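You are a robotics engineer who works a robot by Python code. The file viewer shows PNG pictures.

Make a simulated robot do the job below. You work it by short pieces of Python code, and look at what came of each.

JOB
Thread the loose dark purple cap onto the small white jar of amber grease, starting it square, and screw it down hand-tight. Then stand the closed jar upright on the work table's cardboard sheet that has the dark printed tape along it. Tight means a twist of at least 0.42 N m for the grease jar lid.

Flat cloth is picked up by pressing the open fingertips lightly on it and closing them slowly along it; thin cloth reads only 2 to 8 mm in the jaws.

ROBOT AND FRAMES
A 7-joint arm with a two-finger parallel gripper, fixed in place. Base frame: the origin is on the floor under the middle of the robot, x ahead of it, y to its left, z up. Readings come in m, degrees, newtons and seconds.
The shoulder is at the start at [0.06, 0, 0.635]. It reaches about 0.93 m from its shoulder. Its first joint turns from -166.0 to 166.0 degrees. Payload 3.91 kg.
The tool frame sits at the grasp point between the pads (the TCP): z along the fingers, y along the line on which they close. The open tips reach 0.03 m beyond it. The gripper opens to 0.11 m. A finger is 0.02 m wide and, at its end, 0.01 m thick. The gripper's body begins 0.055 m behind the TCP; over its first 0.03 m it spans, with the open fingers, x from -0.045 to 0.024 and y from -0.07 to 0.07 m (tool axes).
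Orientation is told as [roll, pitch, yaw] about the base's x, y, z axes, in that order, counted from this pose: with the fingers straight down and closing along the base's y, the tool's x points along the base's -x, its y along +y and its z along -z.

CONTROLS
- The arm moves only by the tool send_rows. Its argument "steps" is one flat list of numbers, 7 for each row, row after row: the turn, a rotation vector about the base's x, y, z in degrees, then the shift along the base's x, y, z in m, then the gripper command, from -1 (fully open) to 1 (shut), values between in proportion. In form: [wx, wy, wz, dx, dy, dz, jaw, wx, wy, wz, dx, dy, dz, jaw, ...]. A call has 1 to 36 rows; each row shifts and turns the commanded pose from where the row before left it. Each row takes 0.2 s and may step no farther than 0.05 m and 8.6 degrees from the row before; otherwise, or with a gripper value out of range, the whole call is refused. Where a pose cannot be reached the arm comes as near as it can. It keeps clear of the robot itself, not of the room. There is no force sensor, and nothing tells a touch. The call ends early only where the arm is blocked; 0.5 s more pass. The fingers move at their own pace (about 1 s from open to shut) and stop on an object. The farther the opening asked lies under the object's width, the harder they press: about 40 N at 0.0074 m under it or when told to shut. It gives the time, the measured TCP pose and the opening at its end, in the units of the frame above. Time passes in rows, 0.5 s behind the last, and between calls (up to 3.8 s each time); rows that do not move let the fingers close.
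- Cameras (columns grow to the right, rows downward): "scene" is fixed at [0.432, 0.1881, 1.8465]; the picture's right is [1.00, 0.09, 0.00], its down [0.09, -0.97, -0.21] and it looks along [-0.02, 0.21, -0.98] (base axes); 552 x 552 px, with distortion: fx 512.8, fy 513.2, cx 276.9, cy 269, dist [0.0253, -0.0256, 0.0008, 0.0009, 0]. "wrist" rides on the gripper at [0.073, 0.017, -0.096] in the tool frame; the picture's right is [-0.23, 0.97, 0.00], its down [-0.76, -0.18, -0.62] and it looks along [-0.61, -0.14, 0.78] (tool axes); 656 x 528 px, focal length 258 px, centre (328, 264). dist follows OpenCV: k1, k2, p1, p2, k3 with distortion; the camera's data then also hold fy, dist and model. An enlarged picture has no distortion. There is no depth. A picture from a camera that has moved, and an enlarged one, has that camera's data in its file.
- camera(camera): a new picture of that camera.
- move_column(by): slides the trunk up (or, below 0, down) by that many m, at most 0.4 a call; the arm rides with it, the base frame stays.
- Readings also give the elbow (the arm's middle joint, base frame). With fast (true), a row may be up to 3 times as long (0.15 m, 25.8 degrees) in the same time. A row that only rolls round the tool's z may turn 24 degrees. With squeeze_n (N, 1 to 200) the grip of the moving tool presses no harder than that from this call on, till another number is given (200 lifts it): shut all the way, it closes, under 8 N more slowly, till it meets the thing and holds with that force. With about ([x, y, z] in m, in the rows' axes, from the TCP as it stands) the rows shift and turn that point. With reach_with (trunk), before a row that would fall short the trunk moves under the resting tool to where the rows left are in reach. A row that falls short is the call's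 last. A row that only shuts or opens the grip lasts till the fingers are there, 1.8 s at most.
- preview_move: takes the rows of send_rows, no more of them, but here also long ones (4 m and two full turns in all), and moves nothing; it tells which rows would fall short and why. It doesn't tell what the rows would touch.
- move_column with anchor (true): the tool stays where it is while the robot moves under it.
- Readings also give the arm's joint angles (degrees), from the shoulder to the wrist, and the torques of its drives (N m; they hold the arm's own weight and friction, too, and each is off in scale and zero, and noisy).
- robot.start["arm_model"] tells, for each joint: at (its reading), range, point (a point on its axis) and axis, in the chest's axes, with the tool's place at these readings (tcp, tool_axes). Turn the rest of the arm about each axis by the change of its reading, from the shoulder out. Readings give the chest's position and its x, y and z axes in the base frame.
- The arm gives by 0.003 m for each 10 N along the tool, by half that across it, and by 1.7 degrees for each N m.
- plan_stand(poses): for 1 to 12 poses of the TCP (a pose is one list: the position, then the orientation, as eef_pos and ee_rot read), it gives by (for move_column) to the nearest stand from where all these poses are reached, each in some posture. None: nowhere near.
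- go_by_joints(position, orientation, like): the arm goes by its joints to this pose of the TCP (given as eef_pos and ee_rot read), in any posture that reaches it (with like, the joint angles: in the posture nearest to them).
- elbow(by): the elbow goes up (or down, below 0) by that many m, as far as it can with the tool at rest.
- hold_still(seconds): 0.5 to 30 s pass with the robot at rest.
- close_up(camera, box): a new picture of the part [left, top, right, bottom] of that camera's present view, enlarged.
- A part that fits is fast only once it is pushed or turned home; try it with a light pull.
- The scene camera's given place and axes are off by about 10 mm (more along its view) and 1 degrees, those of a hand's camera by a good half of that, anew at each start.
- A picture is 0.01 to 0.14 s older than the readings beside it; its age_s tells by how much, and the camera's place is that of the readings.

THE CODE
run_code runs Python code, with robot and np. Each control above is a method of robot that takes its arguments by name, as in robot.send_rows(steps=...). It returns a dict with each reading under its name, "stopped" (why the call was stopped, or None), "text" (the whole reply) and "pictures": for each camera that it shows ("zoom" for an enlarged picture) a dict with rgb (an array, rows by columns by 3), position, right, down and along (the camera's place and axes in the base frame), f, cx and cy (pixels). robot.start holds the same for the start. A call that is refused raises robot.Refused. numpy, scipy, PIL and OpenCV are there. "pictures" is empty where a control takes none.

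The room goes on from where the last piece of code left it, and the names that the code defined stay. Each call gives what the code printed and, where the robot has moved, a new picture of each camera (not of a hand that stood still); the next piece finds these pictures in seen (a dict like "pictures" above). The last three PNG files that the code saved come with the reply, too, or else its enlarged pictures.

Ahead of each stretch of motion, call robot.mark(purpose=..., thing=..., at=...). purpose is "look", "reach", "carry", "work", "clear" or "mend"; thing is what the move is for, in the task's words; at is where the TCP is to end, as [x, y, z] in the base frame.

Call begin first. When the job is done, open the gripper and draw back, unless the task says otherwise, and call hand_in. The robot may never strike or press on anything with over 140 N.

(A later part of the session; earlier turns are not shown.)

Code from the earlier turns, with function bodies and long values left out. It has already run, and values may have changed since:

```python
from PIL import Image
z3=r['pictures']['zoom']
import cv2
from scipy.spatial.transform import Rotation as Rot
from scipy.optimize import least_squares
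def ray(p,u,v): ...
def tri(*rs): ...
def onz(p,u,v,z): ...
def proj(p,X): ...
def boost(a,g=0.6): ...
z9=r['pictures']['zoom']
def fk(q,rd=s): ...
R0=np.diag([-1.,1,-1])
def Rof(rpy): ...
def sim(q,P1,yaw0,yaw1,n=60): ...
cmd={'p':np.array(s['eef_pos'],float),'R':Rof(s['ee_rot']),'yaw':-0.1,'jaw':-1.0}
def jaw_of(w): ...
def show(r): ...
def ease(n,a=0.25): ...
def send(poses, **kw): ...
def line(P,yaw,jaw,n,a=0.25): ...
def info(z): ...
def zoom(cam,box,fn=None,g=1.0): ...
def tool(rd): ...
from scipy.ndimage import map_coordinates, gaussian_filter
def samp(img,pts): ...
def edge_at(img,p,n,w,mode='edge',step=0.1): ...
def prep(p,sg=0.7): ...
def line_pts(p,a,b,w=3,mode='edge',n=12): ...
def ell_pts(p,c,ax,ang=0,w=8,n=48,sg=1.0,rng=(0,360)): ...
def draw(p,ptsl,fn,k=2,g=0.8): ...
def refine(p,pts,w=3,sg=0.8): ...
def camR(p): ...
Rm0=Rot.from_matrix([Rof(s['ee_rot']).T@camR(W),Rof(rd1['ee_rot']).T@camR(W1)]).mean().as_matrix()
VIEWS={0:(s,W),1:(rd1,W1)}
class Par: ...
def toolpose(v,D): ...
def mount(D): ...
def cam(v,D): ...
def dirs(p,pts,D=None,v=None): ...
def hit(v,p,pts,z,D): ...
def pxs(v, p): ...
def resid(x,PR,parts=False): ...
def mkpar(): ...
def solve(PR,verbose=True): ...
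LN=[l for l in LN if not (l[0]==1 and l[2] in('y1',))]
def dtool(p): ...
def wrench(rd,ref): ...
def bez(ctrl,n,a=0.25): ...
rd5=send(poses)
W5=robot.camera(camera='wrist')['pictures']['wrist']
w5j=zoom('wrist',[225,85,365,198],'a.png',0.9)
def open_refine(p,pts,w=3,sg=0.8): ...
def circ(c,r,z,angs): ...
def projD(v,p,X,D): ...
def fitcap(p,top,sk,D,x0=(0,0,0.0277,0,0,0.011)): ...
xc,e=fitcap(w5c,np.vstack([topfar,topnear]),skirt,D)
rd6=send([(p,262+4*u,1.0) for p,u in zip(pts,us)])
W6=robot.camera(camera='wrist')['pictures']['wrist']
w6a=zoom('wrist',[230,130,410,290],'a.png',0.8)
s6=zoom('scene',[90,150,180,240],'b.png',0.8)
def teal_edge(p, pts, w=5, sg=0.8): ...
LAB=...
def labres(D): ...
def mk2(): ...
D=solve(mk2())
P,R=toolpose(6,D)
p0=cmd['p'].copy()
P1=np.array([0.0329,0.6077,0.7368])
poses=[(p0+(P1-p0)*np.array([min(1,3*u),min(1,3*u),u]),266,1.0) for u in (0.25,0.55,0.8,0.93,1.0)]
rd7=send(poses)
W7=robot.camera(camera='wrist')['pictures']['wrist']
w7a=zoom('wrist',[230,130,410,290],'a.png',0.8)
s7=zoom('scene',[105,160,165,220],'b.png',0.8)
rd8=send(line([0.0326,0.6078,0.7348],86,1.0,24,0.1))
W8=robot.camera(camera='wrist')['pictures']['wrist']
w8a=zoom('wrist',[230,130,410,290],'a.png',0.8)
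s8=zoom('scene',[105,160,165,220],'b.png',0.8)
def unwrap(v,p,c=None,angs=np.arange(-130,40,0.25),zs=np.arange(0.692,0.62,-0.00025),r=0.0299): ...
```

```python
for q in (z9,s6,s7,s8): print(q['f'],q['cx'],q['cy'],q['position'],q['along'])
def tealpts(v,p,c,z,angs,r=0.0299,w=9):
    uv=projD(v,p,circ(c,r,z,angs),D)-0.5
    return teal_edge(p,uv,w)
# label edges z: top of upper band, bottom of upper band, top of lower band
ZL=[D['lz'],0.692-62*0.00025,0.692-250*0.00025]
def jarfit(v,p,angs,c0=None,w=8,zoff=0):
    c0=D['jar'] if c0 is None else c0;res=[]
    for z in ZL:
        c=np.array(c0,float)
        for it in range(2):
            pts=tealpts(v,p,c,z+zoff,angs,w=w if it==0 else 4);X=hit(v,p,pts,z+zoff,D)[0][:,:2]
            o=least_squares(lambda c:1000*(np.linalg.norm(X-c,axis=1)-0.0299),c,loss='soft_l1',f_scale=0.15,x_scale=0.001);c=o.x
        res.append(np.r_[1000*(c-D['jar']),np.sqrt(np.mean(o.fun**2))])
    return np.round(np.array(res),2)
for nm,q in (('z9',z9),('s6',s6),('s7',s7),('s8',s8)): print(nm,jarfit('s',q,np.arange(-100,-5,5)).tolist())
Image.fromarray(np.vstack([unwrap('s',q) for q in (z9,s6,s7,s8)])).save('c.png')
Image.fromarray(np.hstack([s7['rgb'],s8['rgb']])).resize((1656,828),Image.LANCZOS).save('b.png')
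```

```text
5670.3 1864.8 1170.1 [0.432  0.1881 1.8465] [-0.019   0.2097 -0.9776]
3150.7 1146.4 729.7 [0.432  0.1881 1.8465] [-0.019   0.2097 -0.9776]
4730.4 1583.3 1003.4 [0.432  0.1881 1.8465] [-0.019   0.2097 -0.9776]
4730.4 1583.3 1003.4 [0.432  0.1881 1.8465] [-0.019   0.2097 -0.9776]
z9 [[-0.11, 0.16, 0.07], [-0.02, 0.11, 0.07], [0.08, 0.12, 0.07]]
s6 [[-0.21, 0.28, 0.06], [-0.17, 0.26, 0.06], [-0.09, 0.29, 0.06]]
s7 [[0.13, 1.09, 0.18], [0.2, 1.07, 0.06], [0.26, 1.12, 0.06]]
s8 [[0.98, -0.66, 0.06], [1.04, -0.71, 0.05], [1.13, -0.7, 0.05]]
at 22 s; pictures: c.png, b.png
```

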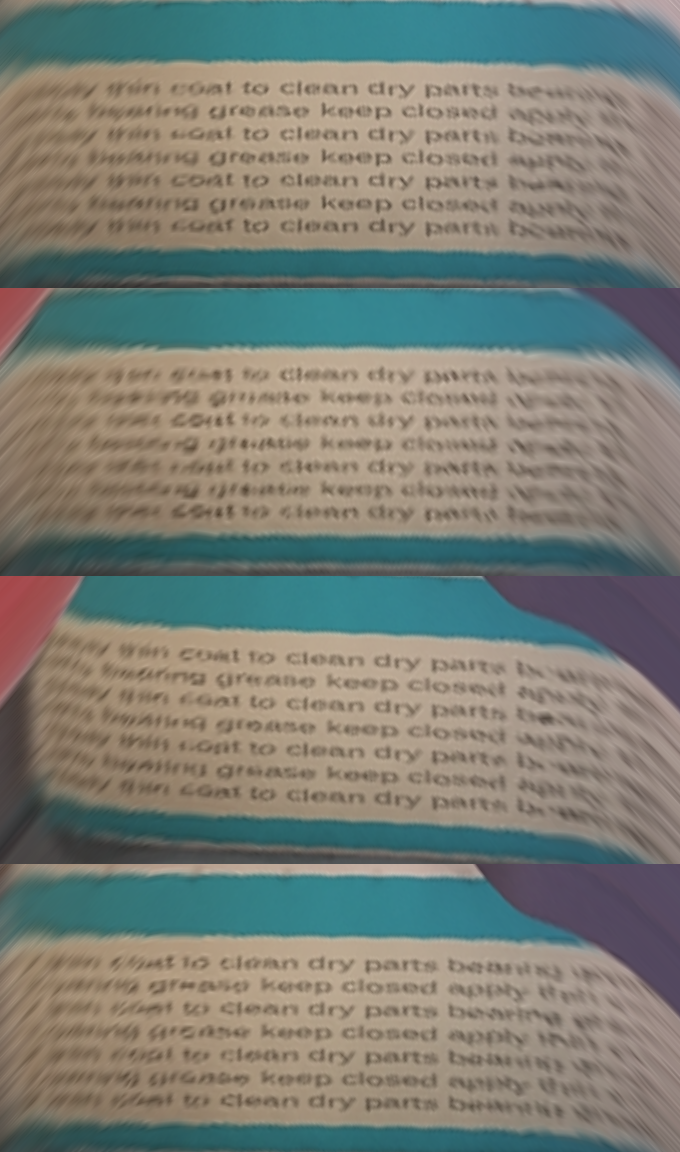

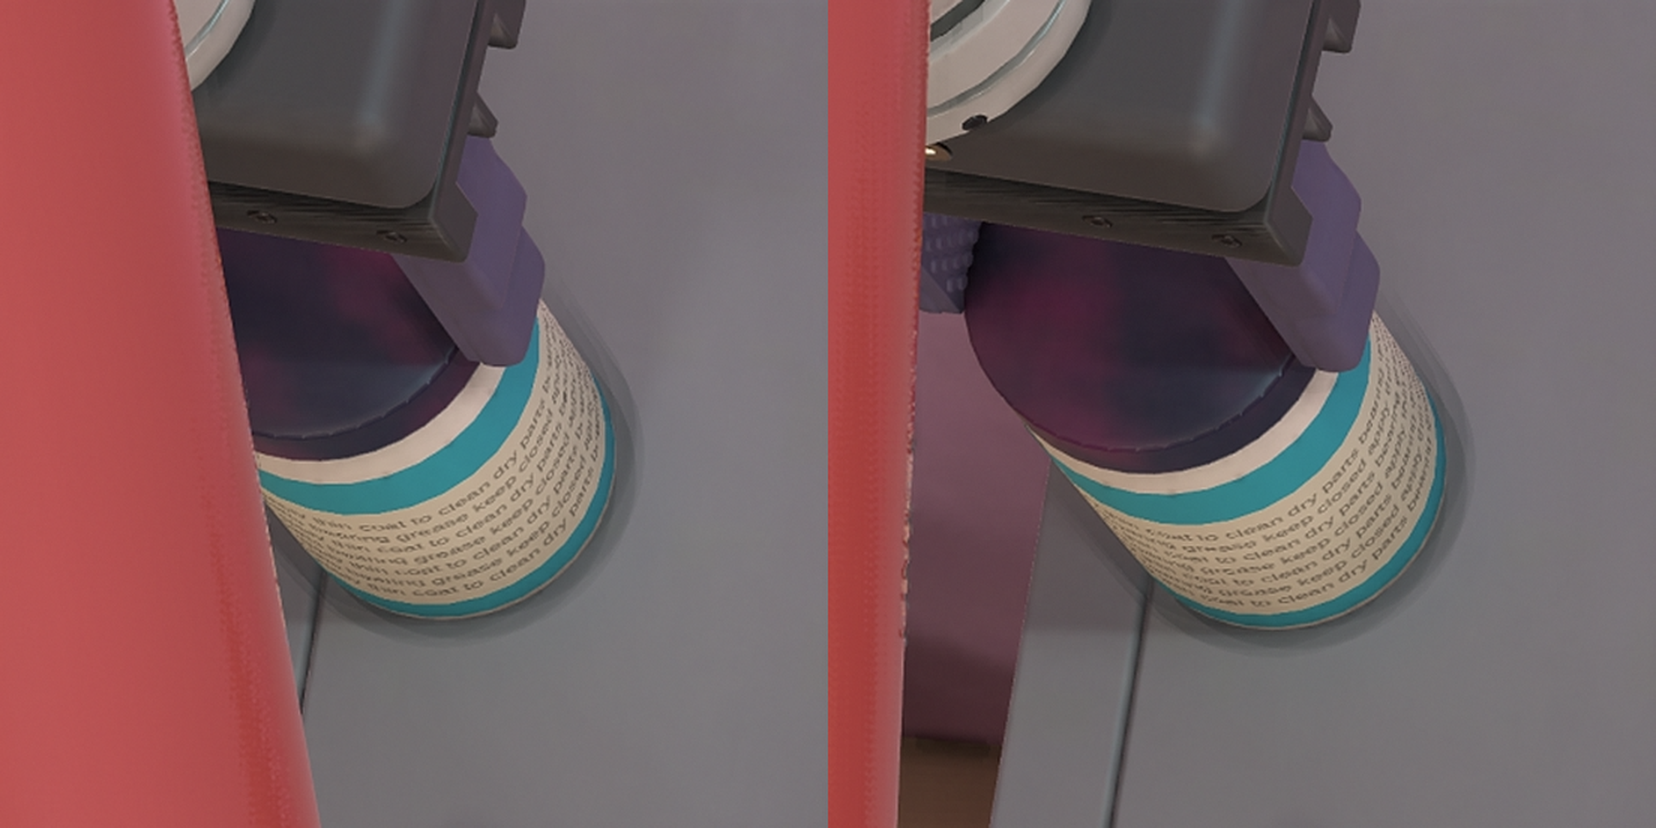

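```python
def wr_est(rd):
    # external wrench from torques, gravity taken from a two-link fit
    q=np.array(rd['joint angles']);P,R,J,pts=fk(q,rd);return J,pts
def snap(tag):
    Wn=robot.camera(camera='wrist')['pictures']['wrist']
    wa=zoom('wrist',[230,130,410,290],'a.png',0.8);sa=zoom('scene',[105,160,165,220],'b.png',0.8)
    print('derived',dtool(Wn));return Wn,wa,sa
def jarc(q):
    f=jarfit('s',q,np.arange(-95,-15,5));return D['jar']+f[1:,:2].mean(0)/1000,f
def textband(q,c): 
    u=unwrap('s',q,c).astype(float).mean(2)[70:245];return u-gaussian_filter(u,6)
T0=textband(z9,jarc(z9)[0])
def jarrot(q,ref=None):
    ref=T0 if ref is None else ref
    c,f=jarc(q);u=textband(q,c);t=u[6:-6,230:430].astype(np.float32)
    m=cv2.matchTemplate(ref.astype(np.float32),t,cv2.TM_CCOEFF_NORMED);iy,ix=np.unravel_index(m.argmax(),m.shape)
    return (230-ix)*0.25,round(float(m.max()),2),np.round(1000*(c-D['jar']),1)
print('before',jarrot(s7),jarrot(s8))
robot.mark(purpose='work',thing='dark purple cap on the grease jar',at=[0.0326,0.6078,0.738])
p0=cmd['p'].copy();P1=np.array([0.0326,0.6078,0.7265]);n=14
poses=[(p0+(P1-p0)*min(1,(i+1)/4),86-90*u,1.0) for i,u in enumerate(ease(n,0.22))]
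rd9=send(poses);print(rd9['text'])
W9,w9a,s9=snap(9)
print('jar turned',jarrot(s9))
Image.fromarray(np.vstack([unwrap('s',q,jarc(q)[0]) for q in (z9,s8,s9)])).save('c.png')
```

```text
before (np.float64(0.0), 0.93, array([0.2, 1.1])) (np.float64(-15.25), 0.91, array([ 1.1, -0.7]))
  clock 25.1
  eef_pos [0.0346, 0.6059, 0.7391]
  ee_rot [0.1, 0.0, -3.9]
  width 0.0576
  joint angles [-93.5, 37.6, -2.5, 52.5, 1.5, 89.6, 95.4]
  joint torques [-0.47, -7.54, 0.96, 1.25, 0.71, -0.58, 0.06]
  stopped None
  cmd [0.0326 0.6078 0.7265] -4.0  meas-cmd mm [ 2.  -1.9 12.6] rot err [ 0.1  -0.01  0.1 ]
clock: 25.1
eef_pos: [0.0346, 0.6059, 0.7391]
ee_rot: [0.1, 0.0, -3.9]
width: 0.0576
joint angles: [-93.5, 37.6, -2.5, 52.5, 1.5, 89.6, 95.4]
joint torques: [-0.47, -7.54, 0.96, 1.25, 0.71, -0.58, 0.06]
elbow: [0.0446, 0.2602, 0.9086]
joints allow a turn about the tool's z of: [80.0, -290.0]
trunk travel left (down, up): [-0.19, 0.0]
chest position: [0.0008, -0.0002, 0.6345]
chest axes: [[1.0, 0.0, 0.0006], [0.0, 1.0, -0.0017], [-0.0006, 0.0017, 1.0]]
derived [0.0364 0.6076 0.7389]
jar turned (np.float64(-15.5), 0.92, array([ 1. , -0.7]))
at 25 s; pictures: scene, wrist, a.png, b.png, c.png
```

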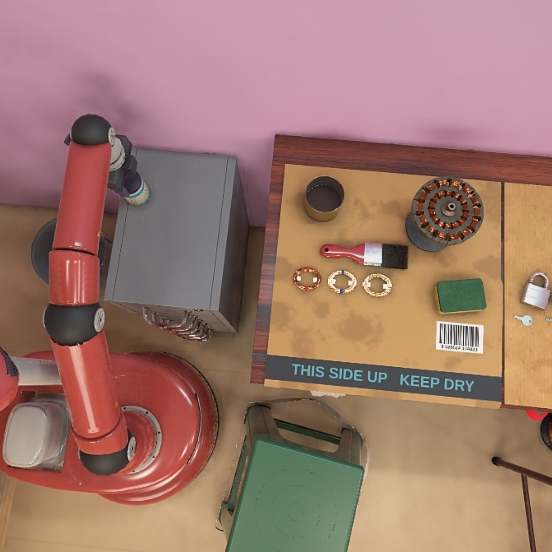

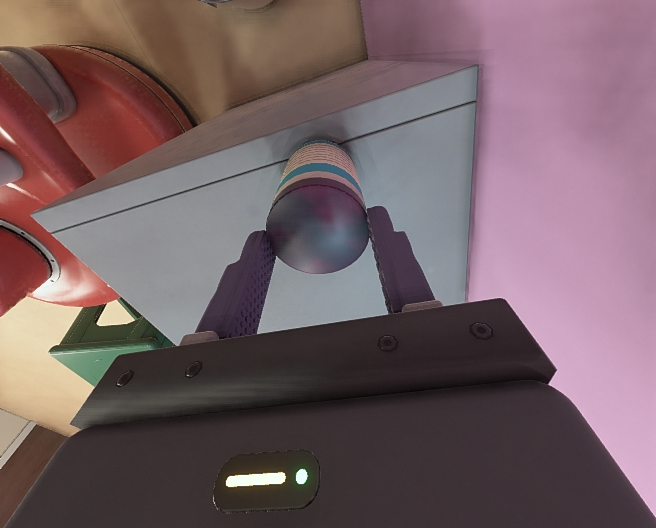

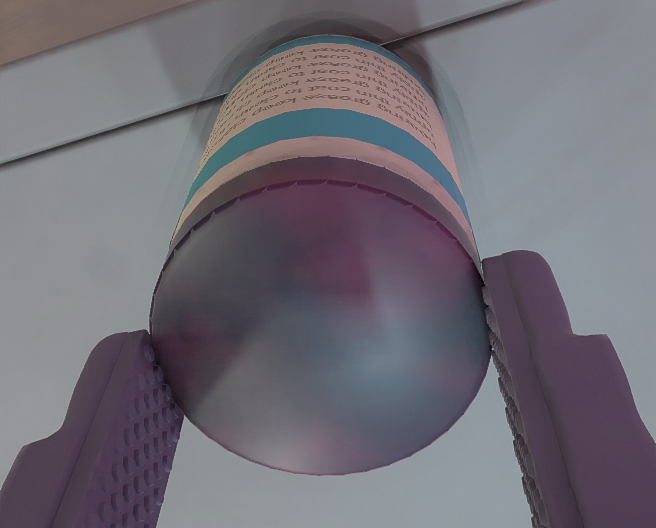

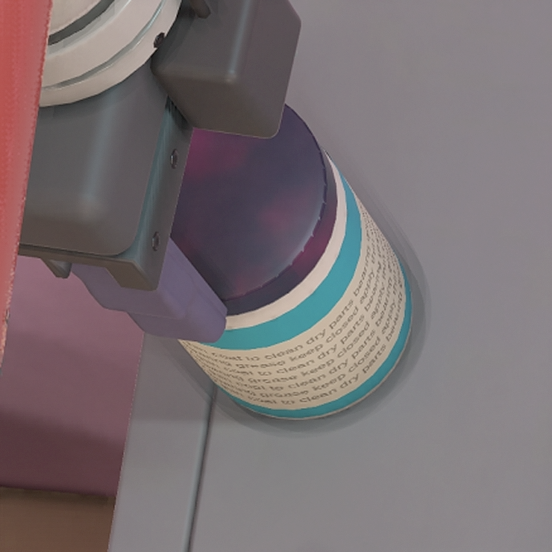

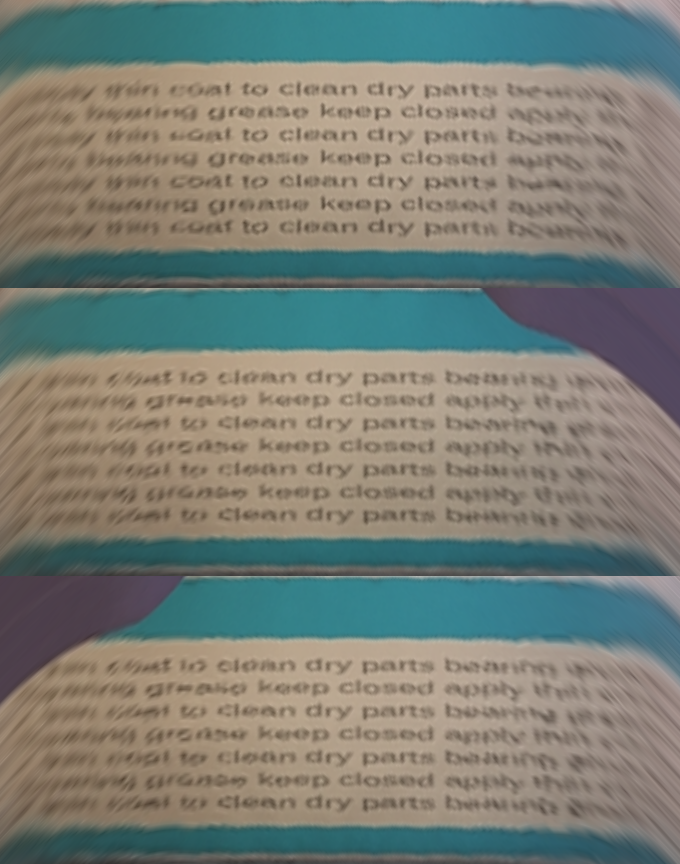

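```python
p0=cmd['p'].copy();P1=np.array([0.0326,0.6078,0.7225]);n=13
poses=[(p0+(P1-p0)*min(1,(i+1)/4),-4-72*u,1.0) for i,u in enumerate(ease(n,0.25))]
print(robot.preview_move(steps=[0,0,-72,0,0,-0.004,1])['text'])
rd10=send(poses);print(rd10['text'])
W10,w10a,s10=snap(10)
print('jar turned',jarrot(s10))
Image.fromarray(np.vstack([unwrap('s',q,jarc(q)[0]) for q in (z9,s9,s10)])).save('c.png')
```

```text
every row is in reach
  clock 27.9
  eef_pos [0.0342, 0.6063, 0.7376]
  ee_rot [0.3, 0.5, -75.6]
  width 0.0576
  joint angles [-99.8, 38.2, -15.5, 52.8, 9.5, 89.6, 163.2]
  joint torques [0.0, -3.01, 1.32, 2.28, 0.9, -1.1, 0.09]
  stopped None
  cmd [0.0326 0.6078 0.7225] -76.0  meas-cmd mm [ 1.6 -1.5 15.1] rot err [ 0.56 -0.17  0.4 ]
clock: 27.9
eef_pos: [0.0342, 0.6063, 0.7376]
ee_rot: [0.3, 0.5, -75.6]
width: 0.0576
joint angles: [-99.8, 38.2, -15.5, 52.8, 9.5, 89.6, 163.2]
joint torques: [0.0, -3.01, 1.32, 2.28, 0.9, -1.1, 0.09]
elbow: [0.0263, 0.2579, 0.9073]
joints allow a turn about the tool's z of: [10.0, -360.0]
trunk travel left (down, up): [-0.19, 0.0]
chest position: [-0.0009, 0.0005, 0.6343]
chest axes: [[1.0, 0.0, 0.0007], [0.0, 1.0, -0.0005], [-0.0007, 0.0005, 1.0]]
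derived [0.0342 0.6069 0.7377]
jar turned (np.float64(-16.0), 0.92, array([ 0.8, -0.3]))
at 28 s; pictures: scene, wrist, a.png, b.png, c.png
```

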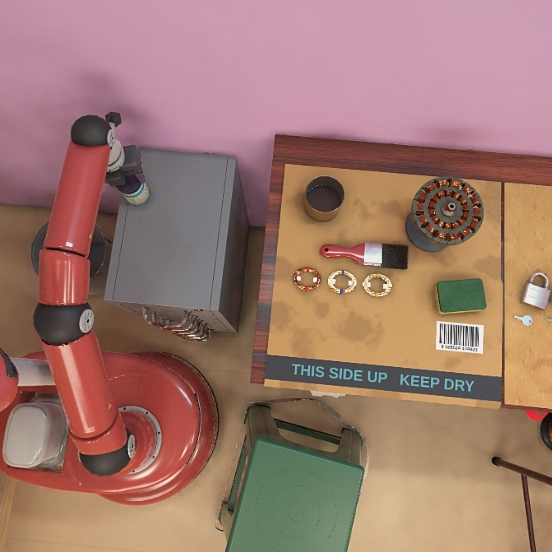

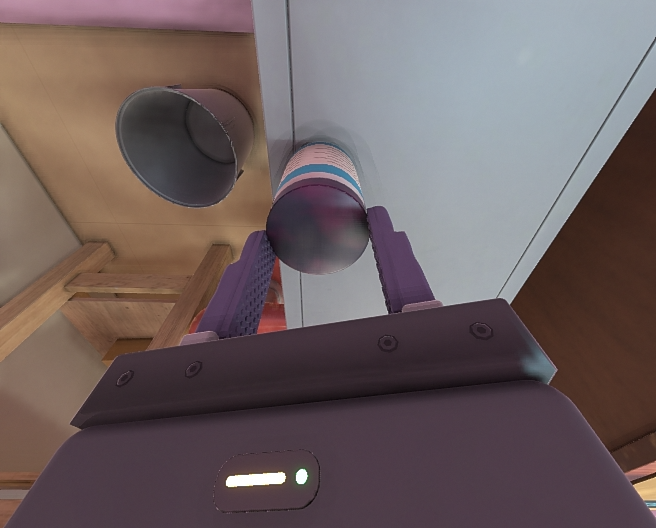

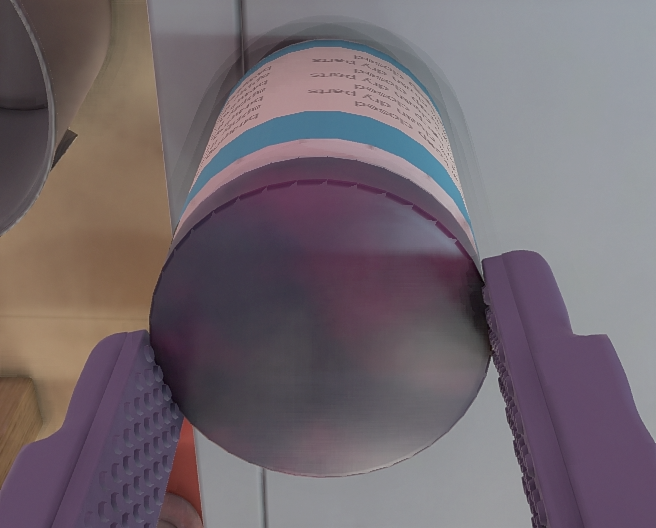

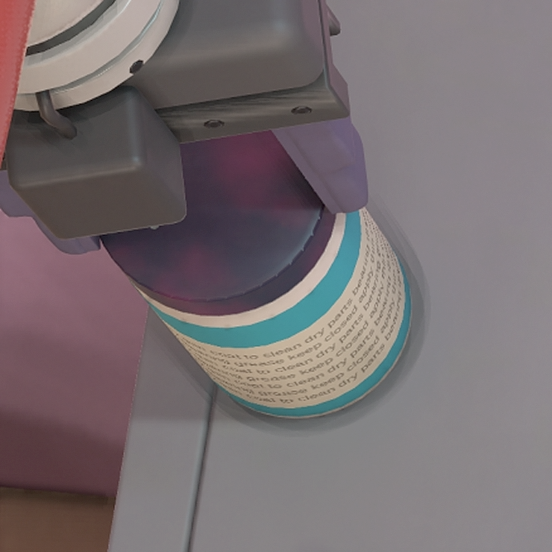

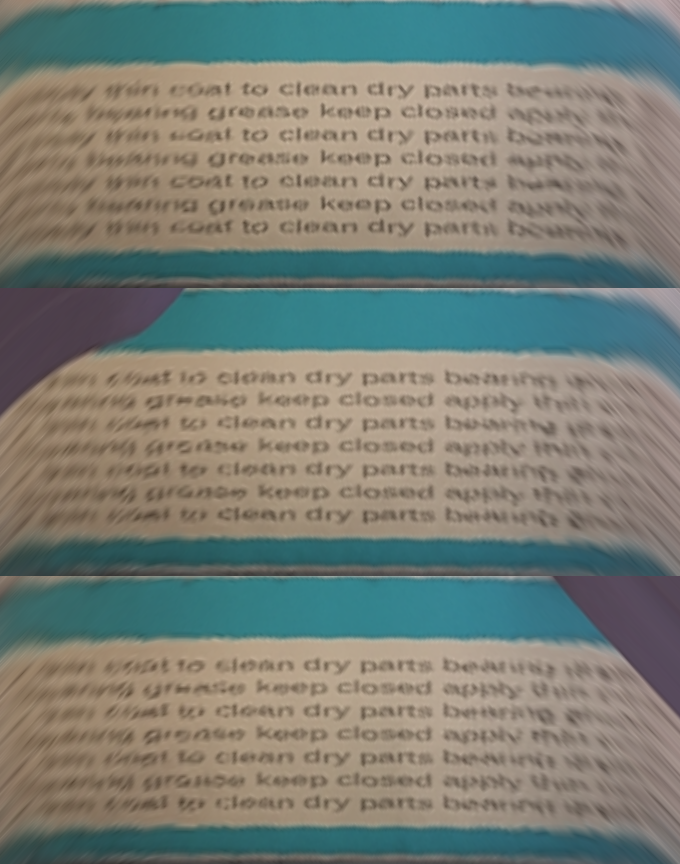

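```python
def capz(q,angs,z0=0.70):
    c,_=jarc(q);z=z0
    for it in range(2):
        uv=projD('s',q,circ(c,0.0301,z,angs),D)-0.5
        pts=open_refine(q,uv,5 if it==0 else 3)
        o=least_squares(lambda z:1000*(np.linalg.norm(hit('s',q,pts,z[0],D)[0][:,:2]-c,axis=1)-0.0301),[z],loss='soft_l1',f_scale=0.1,x_scale=0.001);z=o.x[0]
    return round(z,5),round(float(np.sqrt(np.mean(o.fun**2))),2)
for nm,q,an in (('0',s7,np.arange(-90,-35,4)),('165',s8,np.arange(-90,-35,4)),('255',s9,np.arange(-70,-10,4)),('326',s10,np.arange(-90,-25,4))): print(nm,capz(q,an))
def captool(p):
    t,M=mount(D)
    def pj(X):
        Y=(X-t)@M;k=p['f']*(1+D['wf']);return np.c_[p['cx']+k*Y[:,0]/Y[:,2],p['cy']+k*Y[:,1]/Y[:,2]]-0.5
    far=open_refine(p,pj(circ(xc[:2],0.0301,xc[2],np.arange(125,236,6))),4)
    sk=open_refine(p,pj(circ(xc[:2],0.0301,xc[2]+xc[5],np.arange(-45,60,6))),4)
    def f(x):
        out=[]
        for pts,h in ((far,0),(sk,xc[5])):
            d=dirs(p,pts,D,0)@M.T;X=t+d*((x[2]+h-t[2])/d[:,2])[:,None];out+=list(np.linalg.norm(X[:,:2]-x[:2],axis=1)-0.0301)
        return 1000*np.array(out)
    o=least_squares(f,xc[:3],loss='soft_l1',f_scale=0.1,x_scale=0.001);return np.round(1000*o.x,2),np.round(np.sqrt(np.mean(o.fun**2)),2)
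for p in (w6a,w7a,w8a,w9a,w10a): print(captool(p))
```

```text
0 (np.float64(0.70334), 0.03)
165 (np.float64(0.70209), 0.03)
255 (np.float64(0.7012), 0.03)
326 (np.float64(0.70075), 0.05)
(array([-0.02, -0.21, 29.08]), np.float64(0.17))
(array([-0.04, -0.21, 29.14]), np.float64(0.2))
(array([ 0.02, -0.27, 29.22]), np.float64(0.04))
(array([-0.06, -0.34, 29.11]), np.float64(0.06))
(array([ 0.05, -0.28, 28.47]), np.float64(0.12))
at 28 s; pictures: none, as the robot has not moved
```

```python
robot.mark(purpose='reach',thing='dark purple cap on the grease jar (new grip, wrist at its limit)',at=[0.0332,0.6075,0.7379])
p0=cmd['p'].copy();P1=np.array([0.0332,0.6075,0.7379]);jo=jaw_of(0.074)
poses=[(p0+(P1-p0)*u,-76,1.0) for u in (0.4,0.8,1.0)]+[(P1,-76,jo)]
poses+=[(P1,-76+200*u,jo) for u in ease(13,0.25)]
print(np.diff([q[1] for q in poses]).max())
try:
    rd11=send(poses);print(rd11['text'])
    W11,w11a,s11=snap(11)
    print('jar turned',jarrot(s11),'cap in tool',captool(w11a))
except robot.Refused as e: print('refused',e)
```

```text
20.47244094488191
  clock 31.8
  eef_pos [0.0333, 0.606, 0.7382]
  ee_rot [-0.2, 0.3, 124.2]
  width 0.0735
  joint angles [-82.8, 38.6, 20.6, 52.7, -13.0, 90.4, -25.3]
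  joint torques [0.71, -23.44, 1.73, -7.85, 0.07, -0.18, 0.08]
  stopped None
  cmd [0.0332 0.6075 0.7379] 124.0  meas-cmd mm [ 0.1 -1.5  0.3] rot err [-0.14 -0.33  0.2 ]
clock: 31.8
eef_pos: [0.0333, 0.606, 0.7382]
ee_rot: [-0.2, 0.3, 124.2]
width: 0.0735
joint angles: [-82.8, 38.6, 20.6, 52.7, -13.0, 90.4, -25.3]
joint torques: [0.71, -23.44, 1.73, -7.85, 0.07, -0.18, 0.08]
elbow: [0.0784, 0.2601, 0.9079]
joints allow a turn about the tool's z of: [210.0, -160.0]
trunk travel left (down, up): [-0.19, 0.0]
chest position: [-0.0001, 0.0026, 0.6352]
chest axes: [[1.0, 0.0, 0.0004], [0.0, 1.0, -0.0047], [-0.0004, 0.0047, 1.0]]
derived [0.0337 0.6085 0.7387]
jar turned (np.float64(-16.25), 0.92, array([0.5, 1.4])) cap in tool (array([ 1.07,  0.56, 27.45]), np.float64(0.58))
at 32 s; pictures: scene, wrist, a.png, b.png
```

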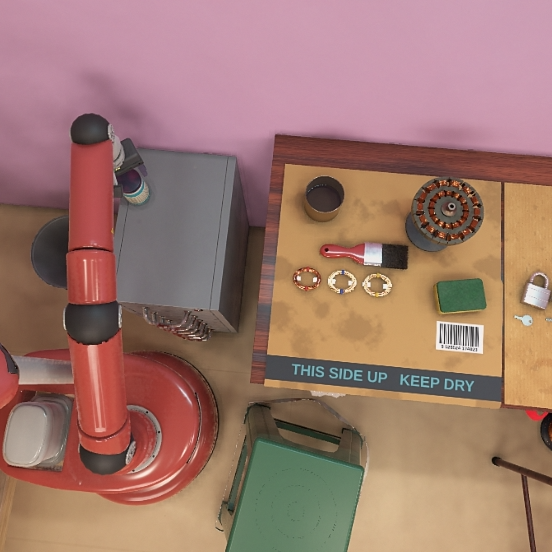

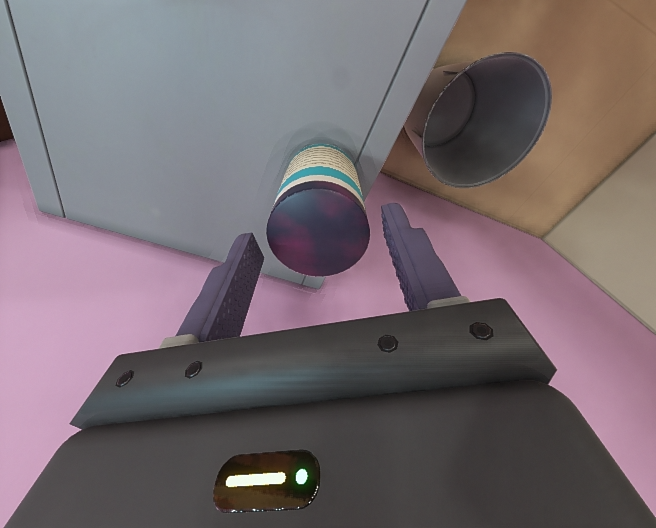

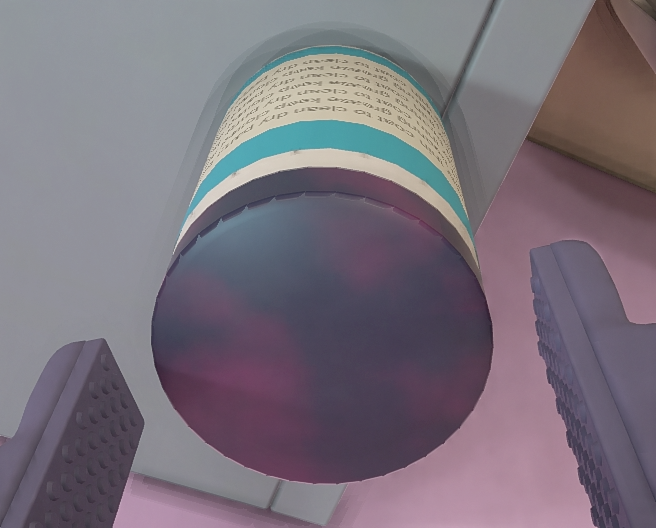

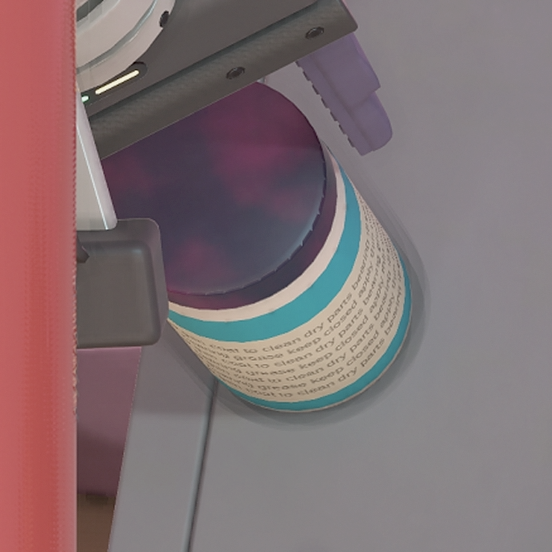

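```python
def captool(p,x0=None,w0=14):
    t,M=mount(D);x=xc[:3].copy() if x0 is None else np.array(x0,float)
    def pj(X):
        Y=(X-t)@M;k=p['f']*(1+D['wf']);return np.c_[p['cx']+k*Y[:,0]/Y[:,2],p['cy']+k*Y[:,1]/Y[:,2]]-0.5
    for w in (w0,4,3):
        far=open_refine(p,pj(circ(x[:2],0.0301,x[2],np.arange(125,236,6))),w)
        sk=open_refine(p,pj(circ(x[:2],0.0301,x[2]+xc[5],np.arange(-45,60,6))),w)
        def f(x):
            out=[]
            for pts,h in ((far,0),(sk,xc[5])):
                d=dirs(p,pts,D,0)@M.T;X=t+d*((x[2]+h-t[2])/d[:,2])[:,None];out+=list(np.linalg.norm(X[:,:2]-x[:2],axis=1)-0.0301)
            return 1000*np.array(out)
        o=least_squares(f,x,loss='soft_l1',f_scale=0.1,x_scale=0.001);x=o.x
    return np.round(1000*o.x,2),np.round(np.sqrt(np.mean(o.fun**2)),2)
ct=captool(w11a,[-0.002,0,0.029],6);print(ct)
print('in base',Rof(rd11['ee_rot'])@(ct[0]-[0,0,29.1]))
print(capz(s11,np.arange(-90,-10,4)))
```

```text
(array([-1.67, -0.5 , 28.61]), np.float64(0.06))
in base [-0.528   1.6634  0.483 ]
(np.float64(0.70073), 0.03)
at 32 s; pictures: none, as the robot has not moved
```

```python
robot.mark(purpose='work',thing='dark purple cap on the grease jar',at=[0.0327,0.6091,0.7375])
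Pg=np.array([0.0327,0.6091,0.7378]);P1=np.array([0.0327,0.6094,0.7220])
poses=[(Pg,124,jaw_of(0.068)),(Pg,124,1.0)]
poses+=[(Pg+(P1-Pg)*u,124,1.0) for u in (0.3,0.6)]
poses+=[(Pg+(P1-Pg)*min(1,0.85+0.15*i),124-70*u,1.0) for i,u in enumerate(ease(13,0.25))]
rd12=send(poses);print(rd12['text'])
W12,w12a,s12=snap(12)
print('jar turned',jarrot(s12),'cap in tool',captool(w12a,None,6))
Image.fromarray(np.vstack([unwrap('s',q,jarc(q)[0]) for q in (z9,s11,s12)])).save('c.png')
```

```text
clock 35.7
  eef_pos [0.0336, 0.6065, 0.7379]
  ee_rot [0.0, -0.6, 54.8]
  width 0.0577
  joint angles [-88.8, 38.0, 7.9, 52.6, -5.2, 89.2, 40.2]
  joint torques [0.01, -2.96, 0.63, 3.57, 0.76, -0.43, 0.21]
  stopped None
  cmd [0.0327 0.6094 0.722 ] 54.0  meas-cmd mm [ 0.9 -2.9 15.9] rot err [ 0.49 -0.35  0.8 ]
clock: 35.7
eef_pos: [0.0336, 0.6065, 0.7379]
ee_rot: [0.0, -0.6, 54.8]
width: 0.0577
joint angles: [-88.8, 38.0, 7.9, 52.6, -5.2, 89.2, 40.2]
joint torques: [0.01, -2.96, 0.63, 3.57, 0.76, -0.43, 0.21]
elbow: [0.0611, 0.2604, 0.9108]
joints allow a turn about the tool's z of: [140.0, -230.0]
trunk travel left (down, up): [-0.19, 0.0]
chest position: [-0.0002, 0.0003, 0.6357]
chest axes: [[1.0, 0.0, 0.0006], [0.0, 1.0, -0.001], [-0.0006, 0.001, 1.0]]
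derived [0.0349 0.6093 0.7373]
jar turned (np.float64(-8.5), 0.56, array([1.1, 1. ])) cap in tool (array([-0.84, -0.38, 29.02]), np.float64(0.09))
at 36 s; pictures: scene, wrist, a.png, b.png, c.png
```

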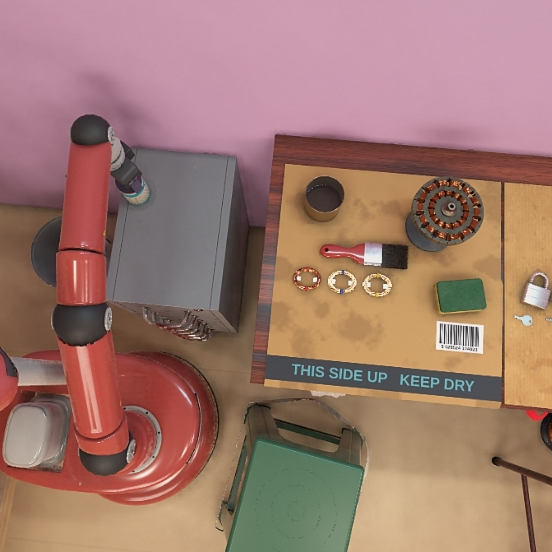

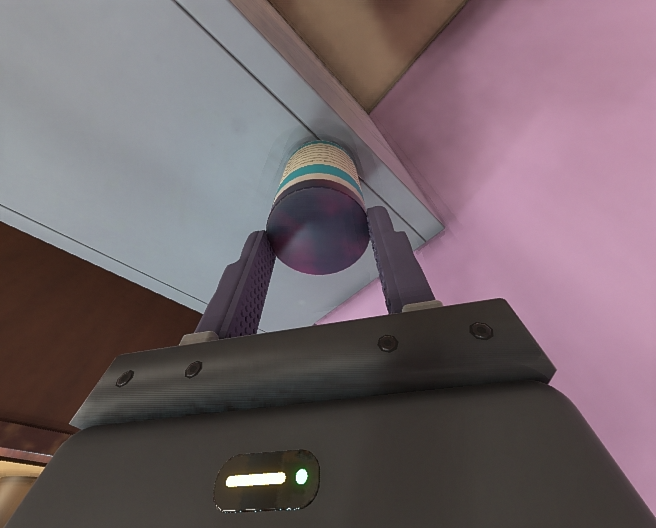

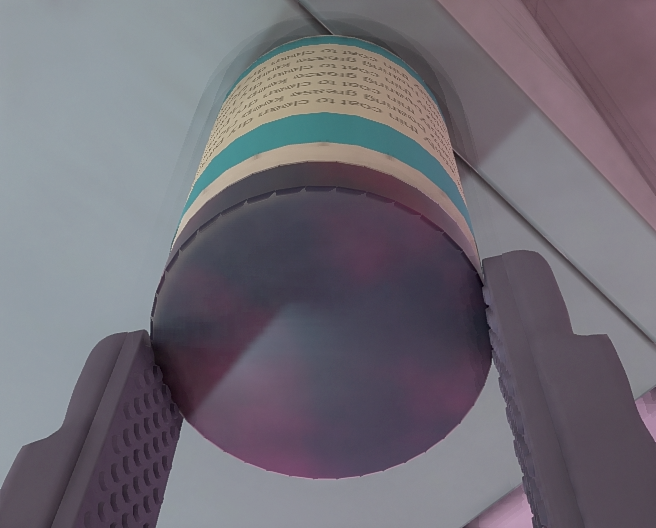

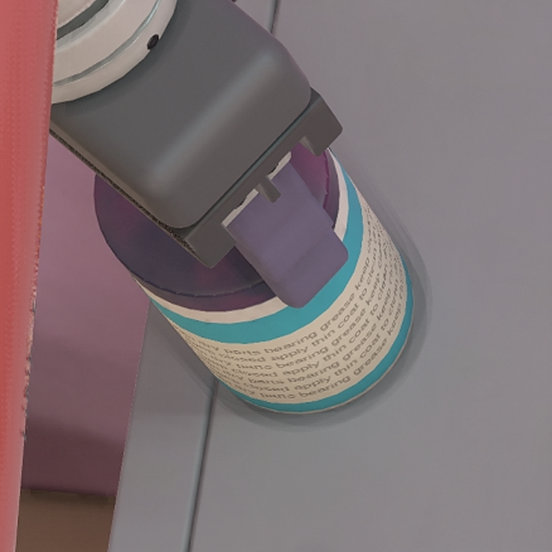

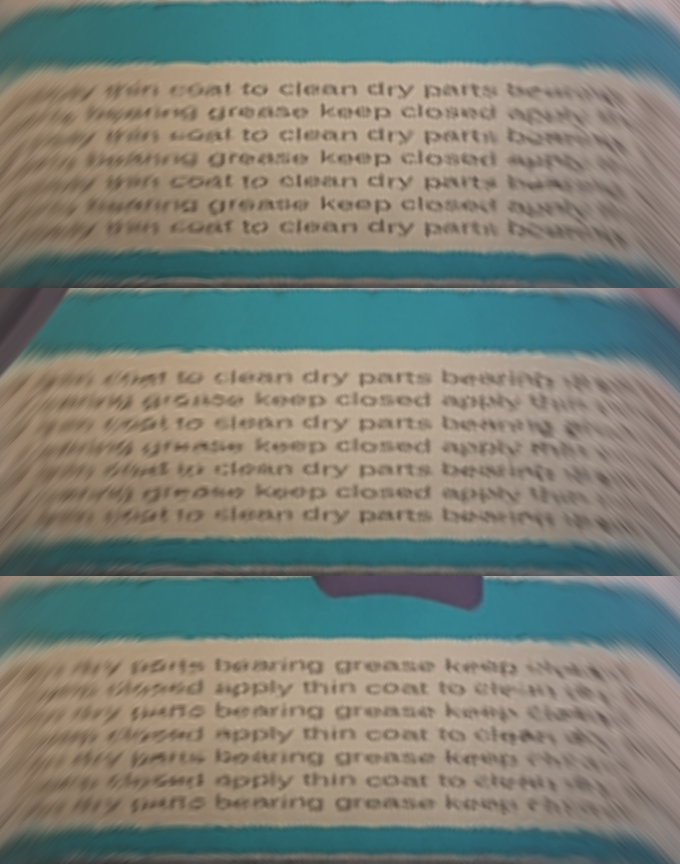

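```python
r=robot.camera(camera='wrist');print(r['text'],list(r.keys()))
def yaw_of(p): 
    Rt=camR(p)@Rm0.T;return np.degrees(Rot.from_matrix(Rt@R0.T).as_euler('xyz'))
cm={5:262,6:266,7:266,8:86,9:-4,10:-76,11:124,12:54}
for k,rd,Wk in ((5,rd5,W5),(6,rd6,W6),(7,rd7,W7),(8,rd8,W8),(9,rd9,W9),(10,rd10,W10),(11,rd11,W11),(12,rd12,W12)):
    q=np.array(rd['joint angles']);P,R,J,pts=fk(q,rd)
    e=np.degrees(Rot.from_matrix(R@R0.T).as_euler('xyz'))
    w=lambda a:round((a-cm[k]+180)%360-180,2)
    print(k,'read',w(rd['ee_rot'][2]),'cam',w(yaw_of(Wk)[2]),'fk',w(e[2]),np.round(e[:2],2),np.round(yaw_of(Wk)[:2],2),'fk pos',P,rd['joint torques'])
```

```text
taken ['stopped', 'text', 'taken', 'pictures']
5 read 0.1 cam 0.05 fk 0.03 [0.02 0.34] [0.17 0.24] fk pos [0.0358 0.5695 0.7703] [0.69, -20.83, 3.51, -7.82, 0.04, -0.09, 0.0]
6 read 0.2 cam 0.18 fk 0.2 [-0.12  0.22] [-0.15  0.13] fk pos [0.0322 0.6053 0.7532] [0.23, -23.28, 3.44, -7.4, 0.05, -0.14, 0.02]
7 read 0.2 cam 0.09 fk 0.21 [-0.13  0.35] [0.   0.22] fk pos [0.0325 0.6048 0.7435] [1.11, -18.73, 2.27, -3.93, 0.29, -0.11, 0.06]
8 read 0.3 cam 0.14 fk 0.34 [ 0.02 -0.19] [0.02 0.09] fk pos [0.0345 0.6042 0.7436] [0.39, -17.04, 1.53, -5.2, 0.47, -0.43, 0.15]
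9 read 0.1 cam -0.02 fk 0.12 [0.41 0.02] [0.2  0.01] fk pos [0.0371 0.6024 0.7416] [-0.47, -7.54, 0.96, 1.25, 0.71, -0.58, 0.06]
10 read 0.4 cam 0.21 fk 0.31 [0.17 0.55] [0.23 0.37] fk pos [0.0342 0.6035 0.7404] [0.0, -3.01, 1.32, 2.28, 0.9, -1.1, 0.09]
11 read 0.2 cam 0.3 fk 0.35 [-0.27  0.09] [-0.13  0.31] fk pos [0.0349 0.6047 0.7401] [0.71, -23.44, 1.73, -7.85, 0.07, -0.18, 0.08]
12 read 0.8 cam 0.67 fk 0.87 [ 0.11 -0.68] [ 0.09 -0.53] fk pos [0.0343 0.6048 0.7399] [0.01, -2.96, 0.63, 3.57, 0.76, -0.43, 0.21]
at 36 s; pictures: none, as the robot has not moved
```

```python
robot.mark(purpose='work',thing='dark purple cap on the grease jar',at=[0.0330,0.6094,0.737])
p0=cmd['p'].copy();P1=np.array([0.0330,0.6094,0.7115])
poses=[(p0+(P1-p0)*u,54,1.0) for u in (0.35,0.7)]
poses+=[(P1,54-22*u,1.0) for i,u in enumerate(ease(8,0.25))]
rd13=send(poses);print(rd13['text'])
W13,w13a,s13=snap(13)
T12=textband(s12,jarc(s12)[0])
print('jar turned',jarrot(s13,T12),'cap in tool',captool(w13a,None,8),yaw_of(W13))
Image.fromarray(np.vstack([unwrap('s',q,jarc(q)[0]) for q in (s11,s12,s13)])).save('c.png')
```

```text
clock 37.9
  eef_pos [0.0338, 0.6067, 0.7349]
  ee_rot [0.9, -0.6, 32.7]
  width 0.0577
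  joint angles [-90.6, 37.6, 3.9, 53.6, -2.5, 87.9, 60.9]
  joint torques [-0.18, 6.65, 0.67, 9.8, 0.72, -0.06, 0.43]
  stopped None
  cmd [0.033  0.6094 0.7115] 32.0  meas-cmd mm [ 0.8 -2.7 23.4] rot err [ 1.08 -0.03  0.7 ]
clock: 37.9
eef_pos: [0.0338, 0.6067, 0.7349]
ee_rot: [0.9, -0.6, 32.7]
width: 0.0577
joint angles: [-90.6, 37.6, 3.9, 53.6, -2.5, 87.9, 60.9]
joint torques: [-0.18, 6.65, 0.67, 9.8, 0.72, -0.06, 0.43]
elbow: [0.0555, 0.259, 0.9052]
joints allow a turn about the tool's z of: [120.0, -250.0]
trunk travel left (down, up): [-0.19, 0.0]
chest position: [-0.0004, -0.0013, 0.6358]
chest axes: [[1.0, -0.0001, 0.0007], [0.0001, 1.0, 0.0005], [-0.0007, -0.0005, 1.0]]
derived [0.0335 0.6086 0.7353]
jar turned (np.float64(-20.0), 0.91, array([0.5, 0.6])) cap in tool (array([ 3.73,  0.56, 21.75]), np.float64(0.24)) [ 0.8255 -0.3849 32.8923]
at 38 s; pictures: scene, wrist, a.png, b.png, c.png
```

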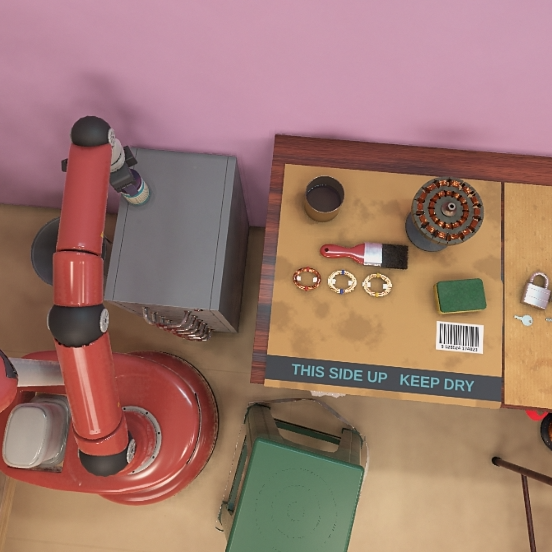

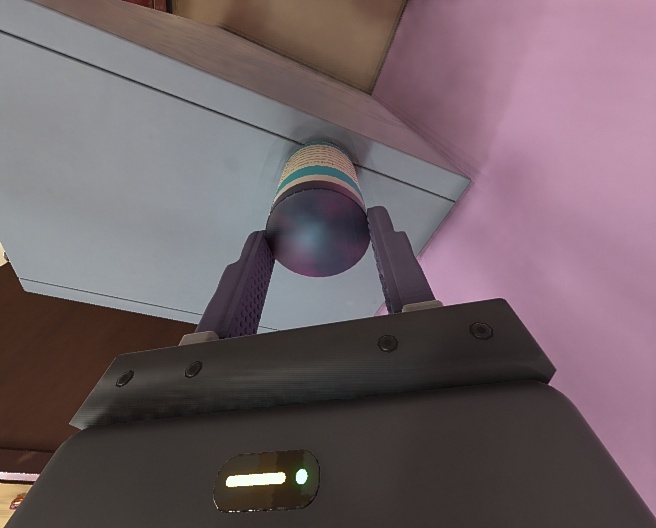

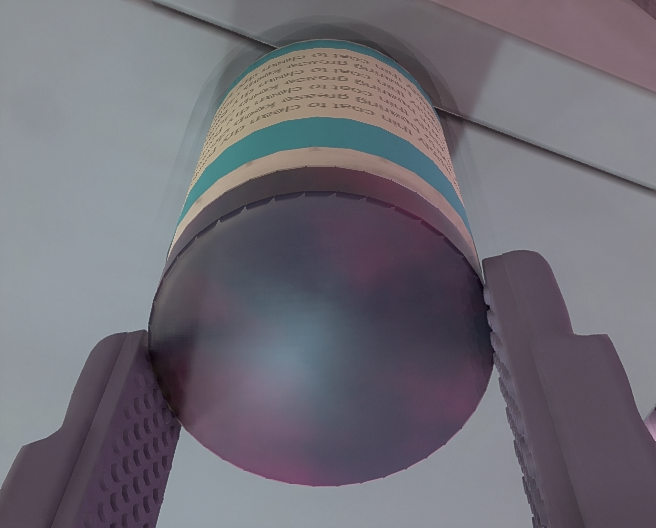

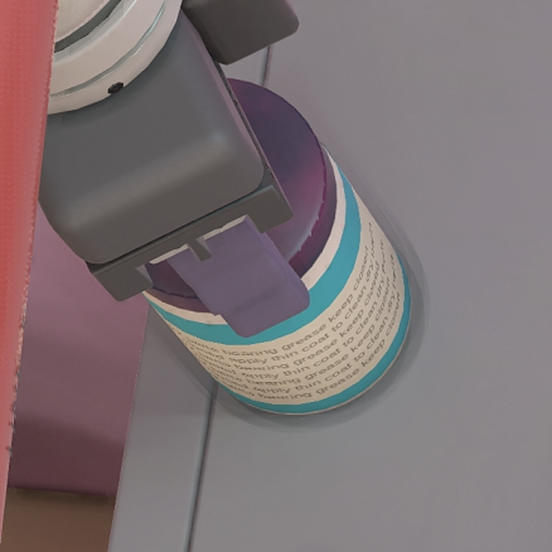

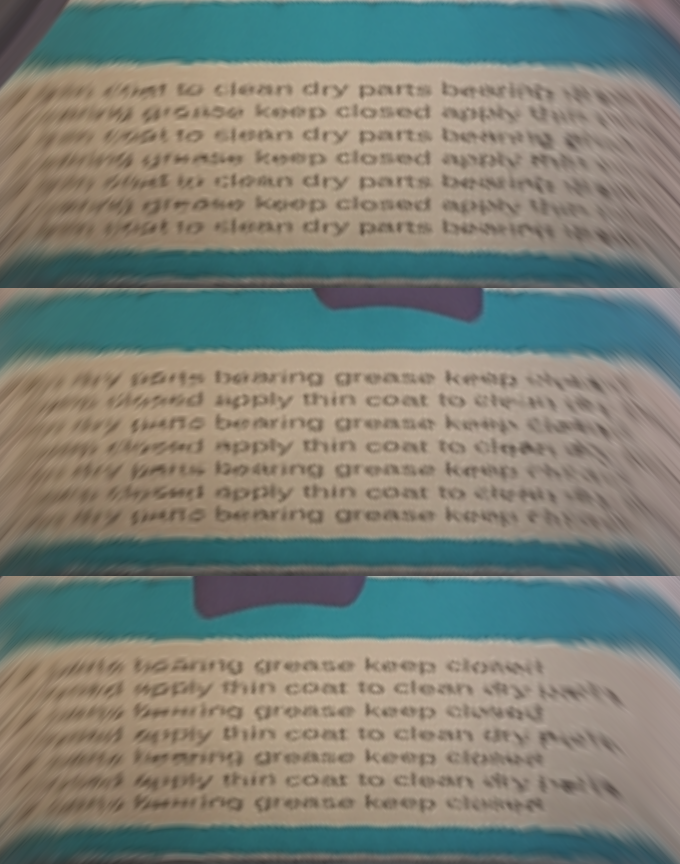

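```python
def capfull(p,x0):
    t,M=mount(D);x=np.array(x0,float)
    def pj(X):
        Y=(X-t)@M;k=p['f']*(1+D['wf']);return np.c_[p['cx']+k*Y[:,0]/Y[:,2],p['cy']+k*Y[:,1]/Y[:,2]]-0.5
    def ring(x,h,an):
        X=circ(x[:2],0.0301,x[2]+h,an);X[:,:2]+=h*x[3:5];X[:,2]-=(X[:,:2]-x[:2]-h*x[3:5])@x[3:5];return X
    for w in (6,3,3):
        top=np.vstack([open_refine(p,pj(ring(x,0,an)),w) for an in (np.arange(125,240,5),np.arange(-72,-55,4))])
        sk=open_refine(p,pj(ring(x,0.0107,np.arange(-42,62,5))),w)
        def f(x):
            n=np.array([x[3],x[4],1.]);n/=np.linalg.norm(n);out=[]
            for pts,h in ((top,0),(sk,0.0107)):
                c=x[:3]+n*h;d=dirs(p,pts,D,0)@M.T;X=t+d*(((c-t)@n)/(d@n))[:,None];out+=list(np.linalg.norm(X-c,axis=1)-0.0301)
            return np.r_[1000*np.array(out),(x[3:5]-np.array(x0[3:5]))/np.radians(0.5)*0.1]
        o=least_squares(f,x,loss='soft_l1',f_scale=0.1,x_scale=0.001);x=o.x
    return np.round(1000*x[:3],2),np.round(np.degrees(x[3:5]),2),np.round(np.sqrt(np.mean(o.fun**2)),2)
for nm,p,rd,x0 in (('6',w6a,rd6,(0,0,.029)),('7',w7a,rd7,(0,0,.029)),('8',w8a,rd8,(0,0,.029)),('9',w9a,rd9,(0,0,.029)),('10',w10a,rd10,(0,0,.0285)),('11',w11a,rd11,(-.0017,-.0005,.0286)),('12',w12a,rd12,(-.0008,-.0003,.029)),('13',w13a,rd13,(-.001,-.0003,.027))):
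    n=Rof(rd['ee_rot']).T@np.array([0,0,-1.])
    print(nm,capfull(p,list(x0)+[n[0],n[1]]),np.round(np.degrees(n[:2]),2))
Image.fromarray(np.hstack([boost(q['rgb'][140:500,130:520],0.6) for q in (w11a,w12a,w13a)])).resize((1755,540),Image.LANCZOS).save('a.png')
Image.fromarray(np.hstack([q['rgb'][30:200,180:480] for q in (w11a,w12a,w13a)])).resize((1800,340),Image.LANCZOS).save('b.png')
```

```text
6 (array([ 0.02, -0.22, 28.91]), array([0.25, 0.18]), np.float64(0.13)) [-0.1  0.1]
7 (array([ 0.04, -0.17, 28.77]), array([ 0.77, -0.03]), np.float64(0.14)) [-0.2  0. ]
8 (array([ 0.04, -0.3 , 29.18]), array([0.04, 0.15]), np.float64(0.05)) [0. 0.]
9 (array([-0.  , -0.31, 28.87]), array([0.37, 0.08]), np.float64(0.05)) [ 0.  -0.1]
10 (array([ 0.04, -0.2 , 28.44]), array([ 0.18, -0.36]), np.float64(0.13)) [-0.5 -0.3]
11 (array([-1.66, -0.56, 28.61]), array([0.  , 0.32]), np.float64(0.05)) [-0.3  0.2]
12 (array([-0.71, -0.36, 28.5 ]), array([0.84, 0.34]), np.float64(0.06)) [ 0.6 -0. ]
13 (array([-0.79, -0.35, 26.46]), array([ 0.8 , -0.53]), np.float64(0.06)) [ 0.6 -0.9]
at 38 s; pictures: a.png, b.png
```

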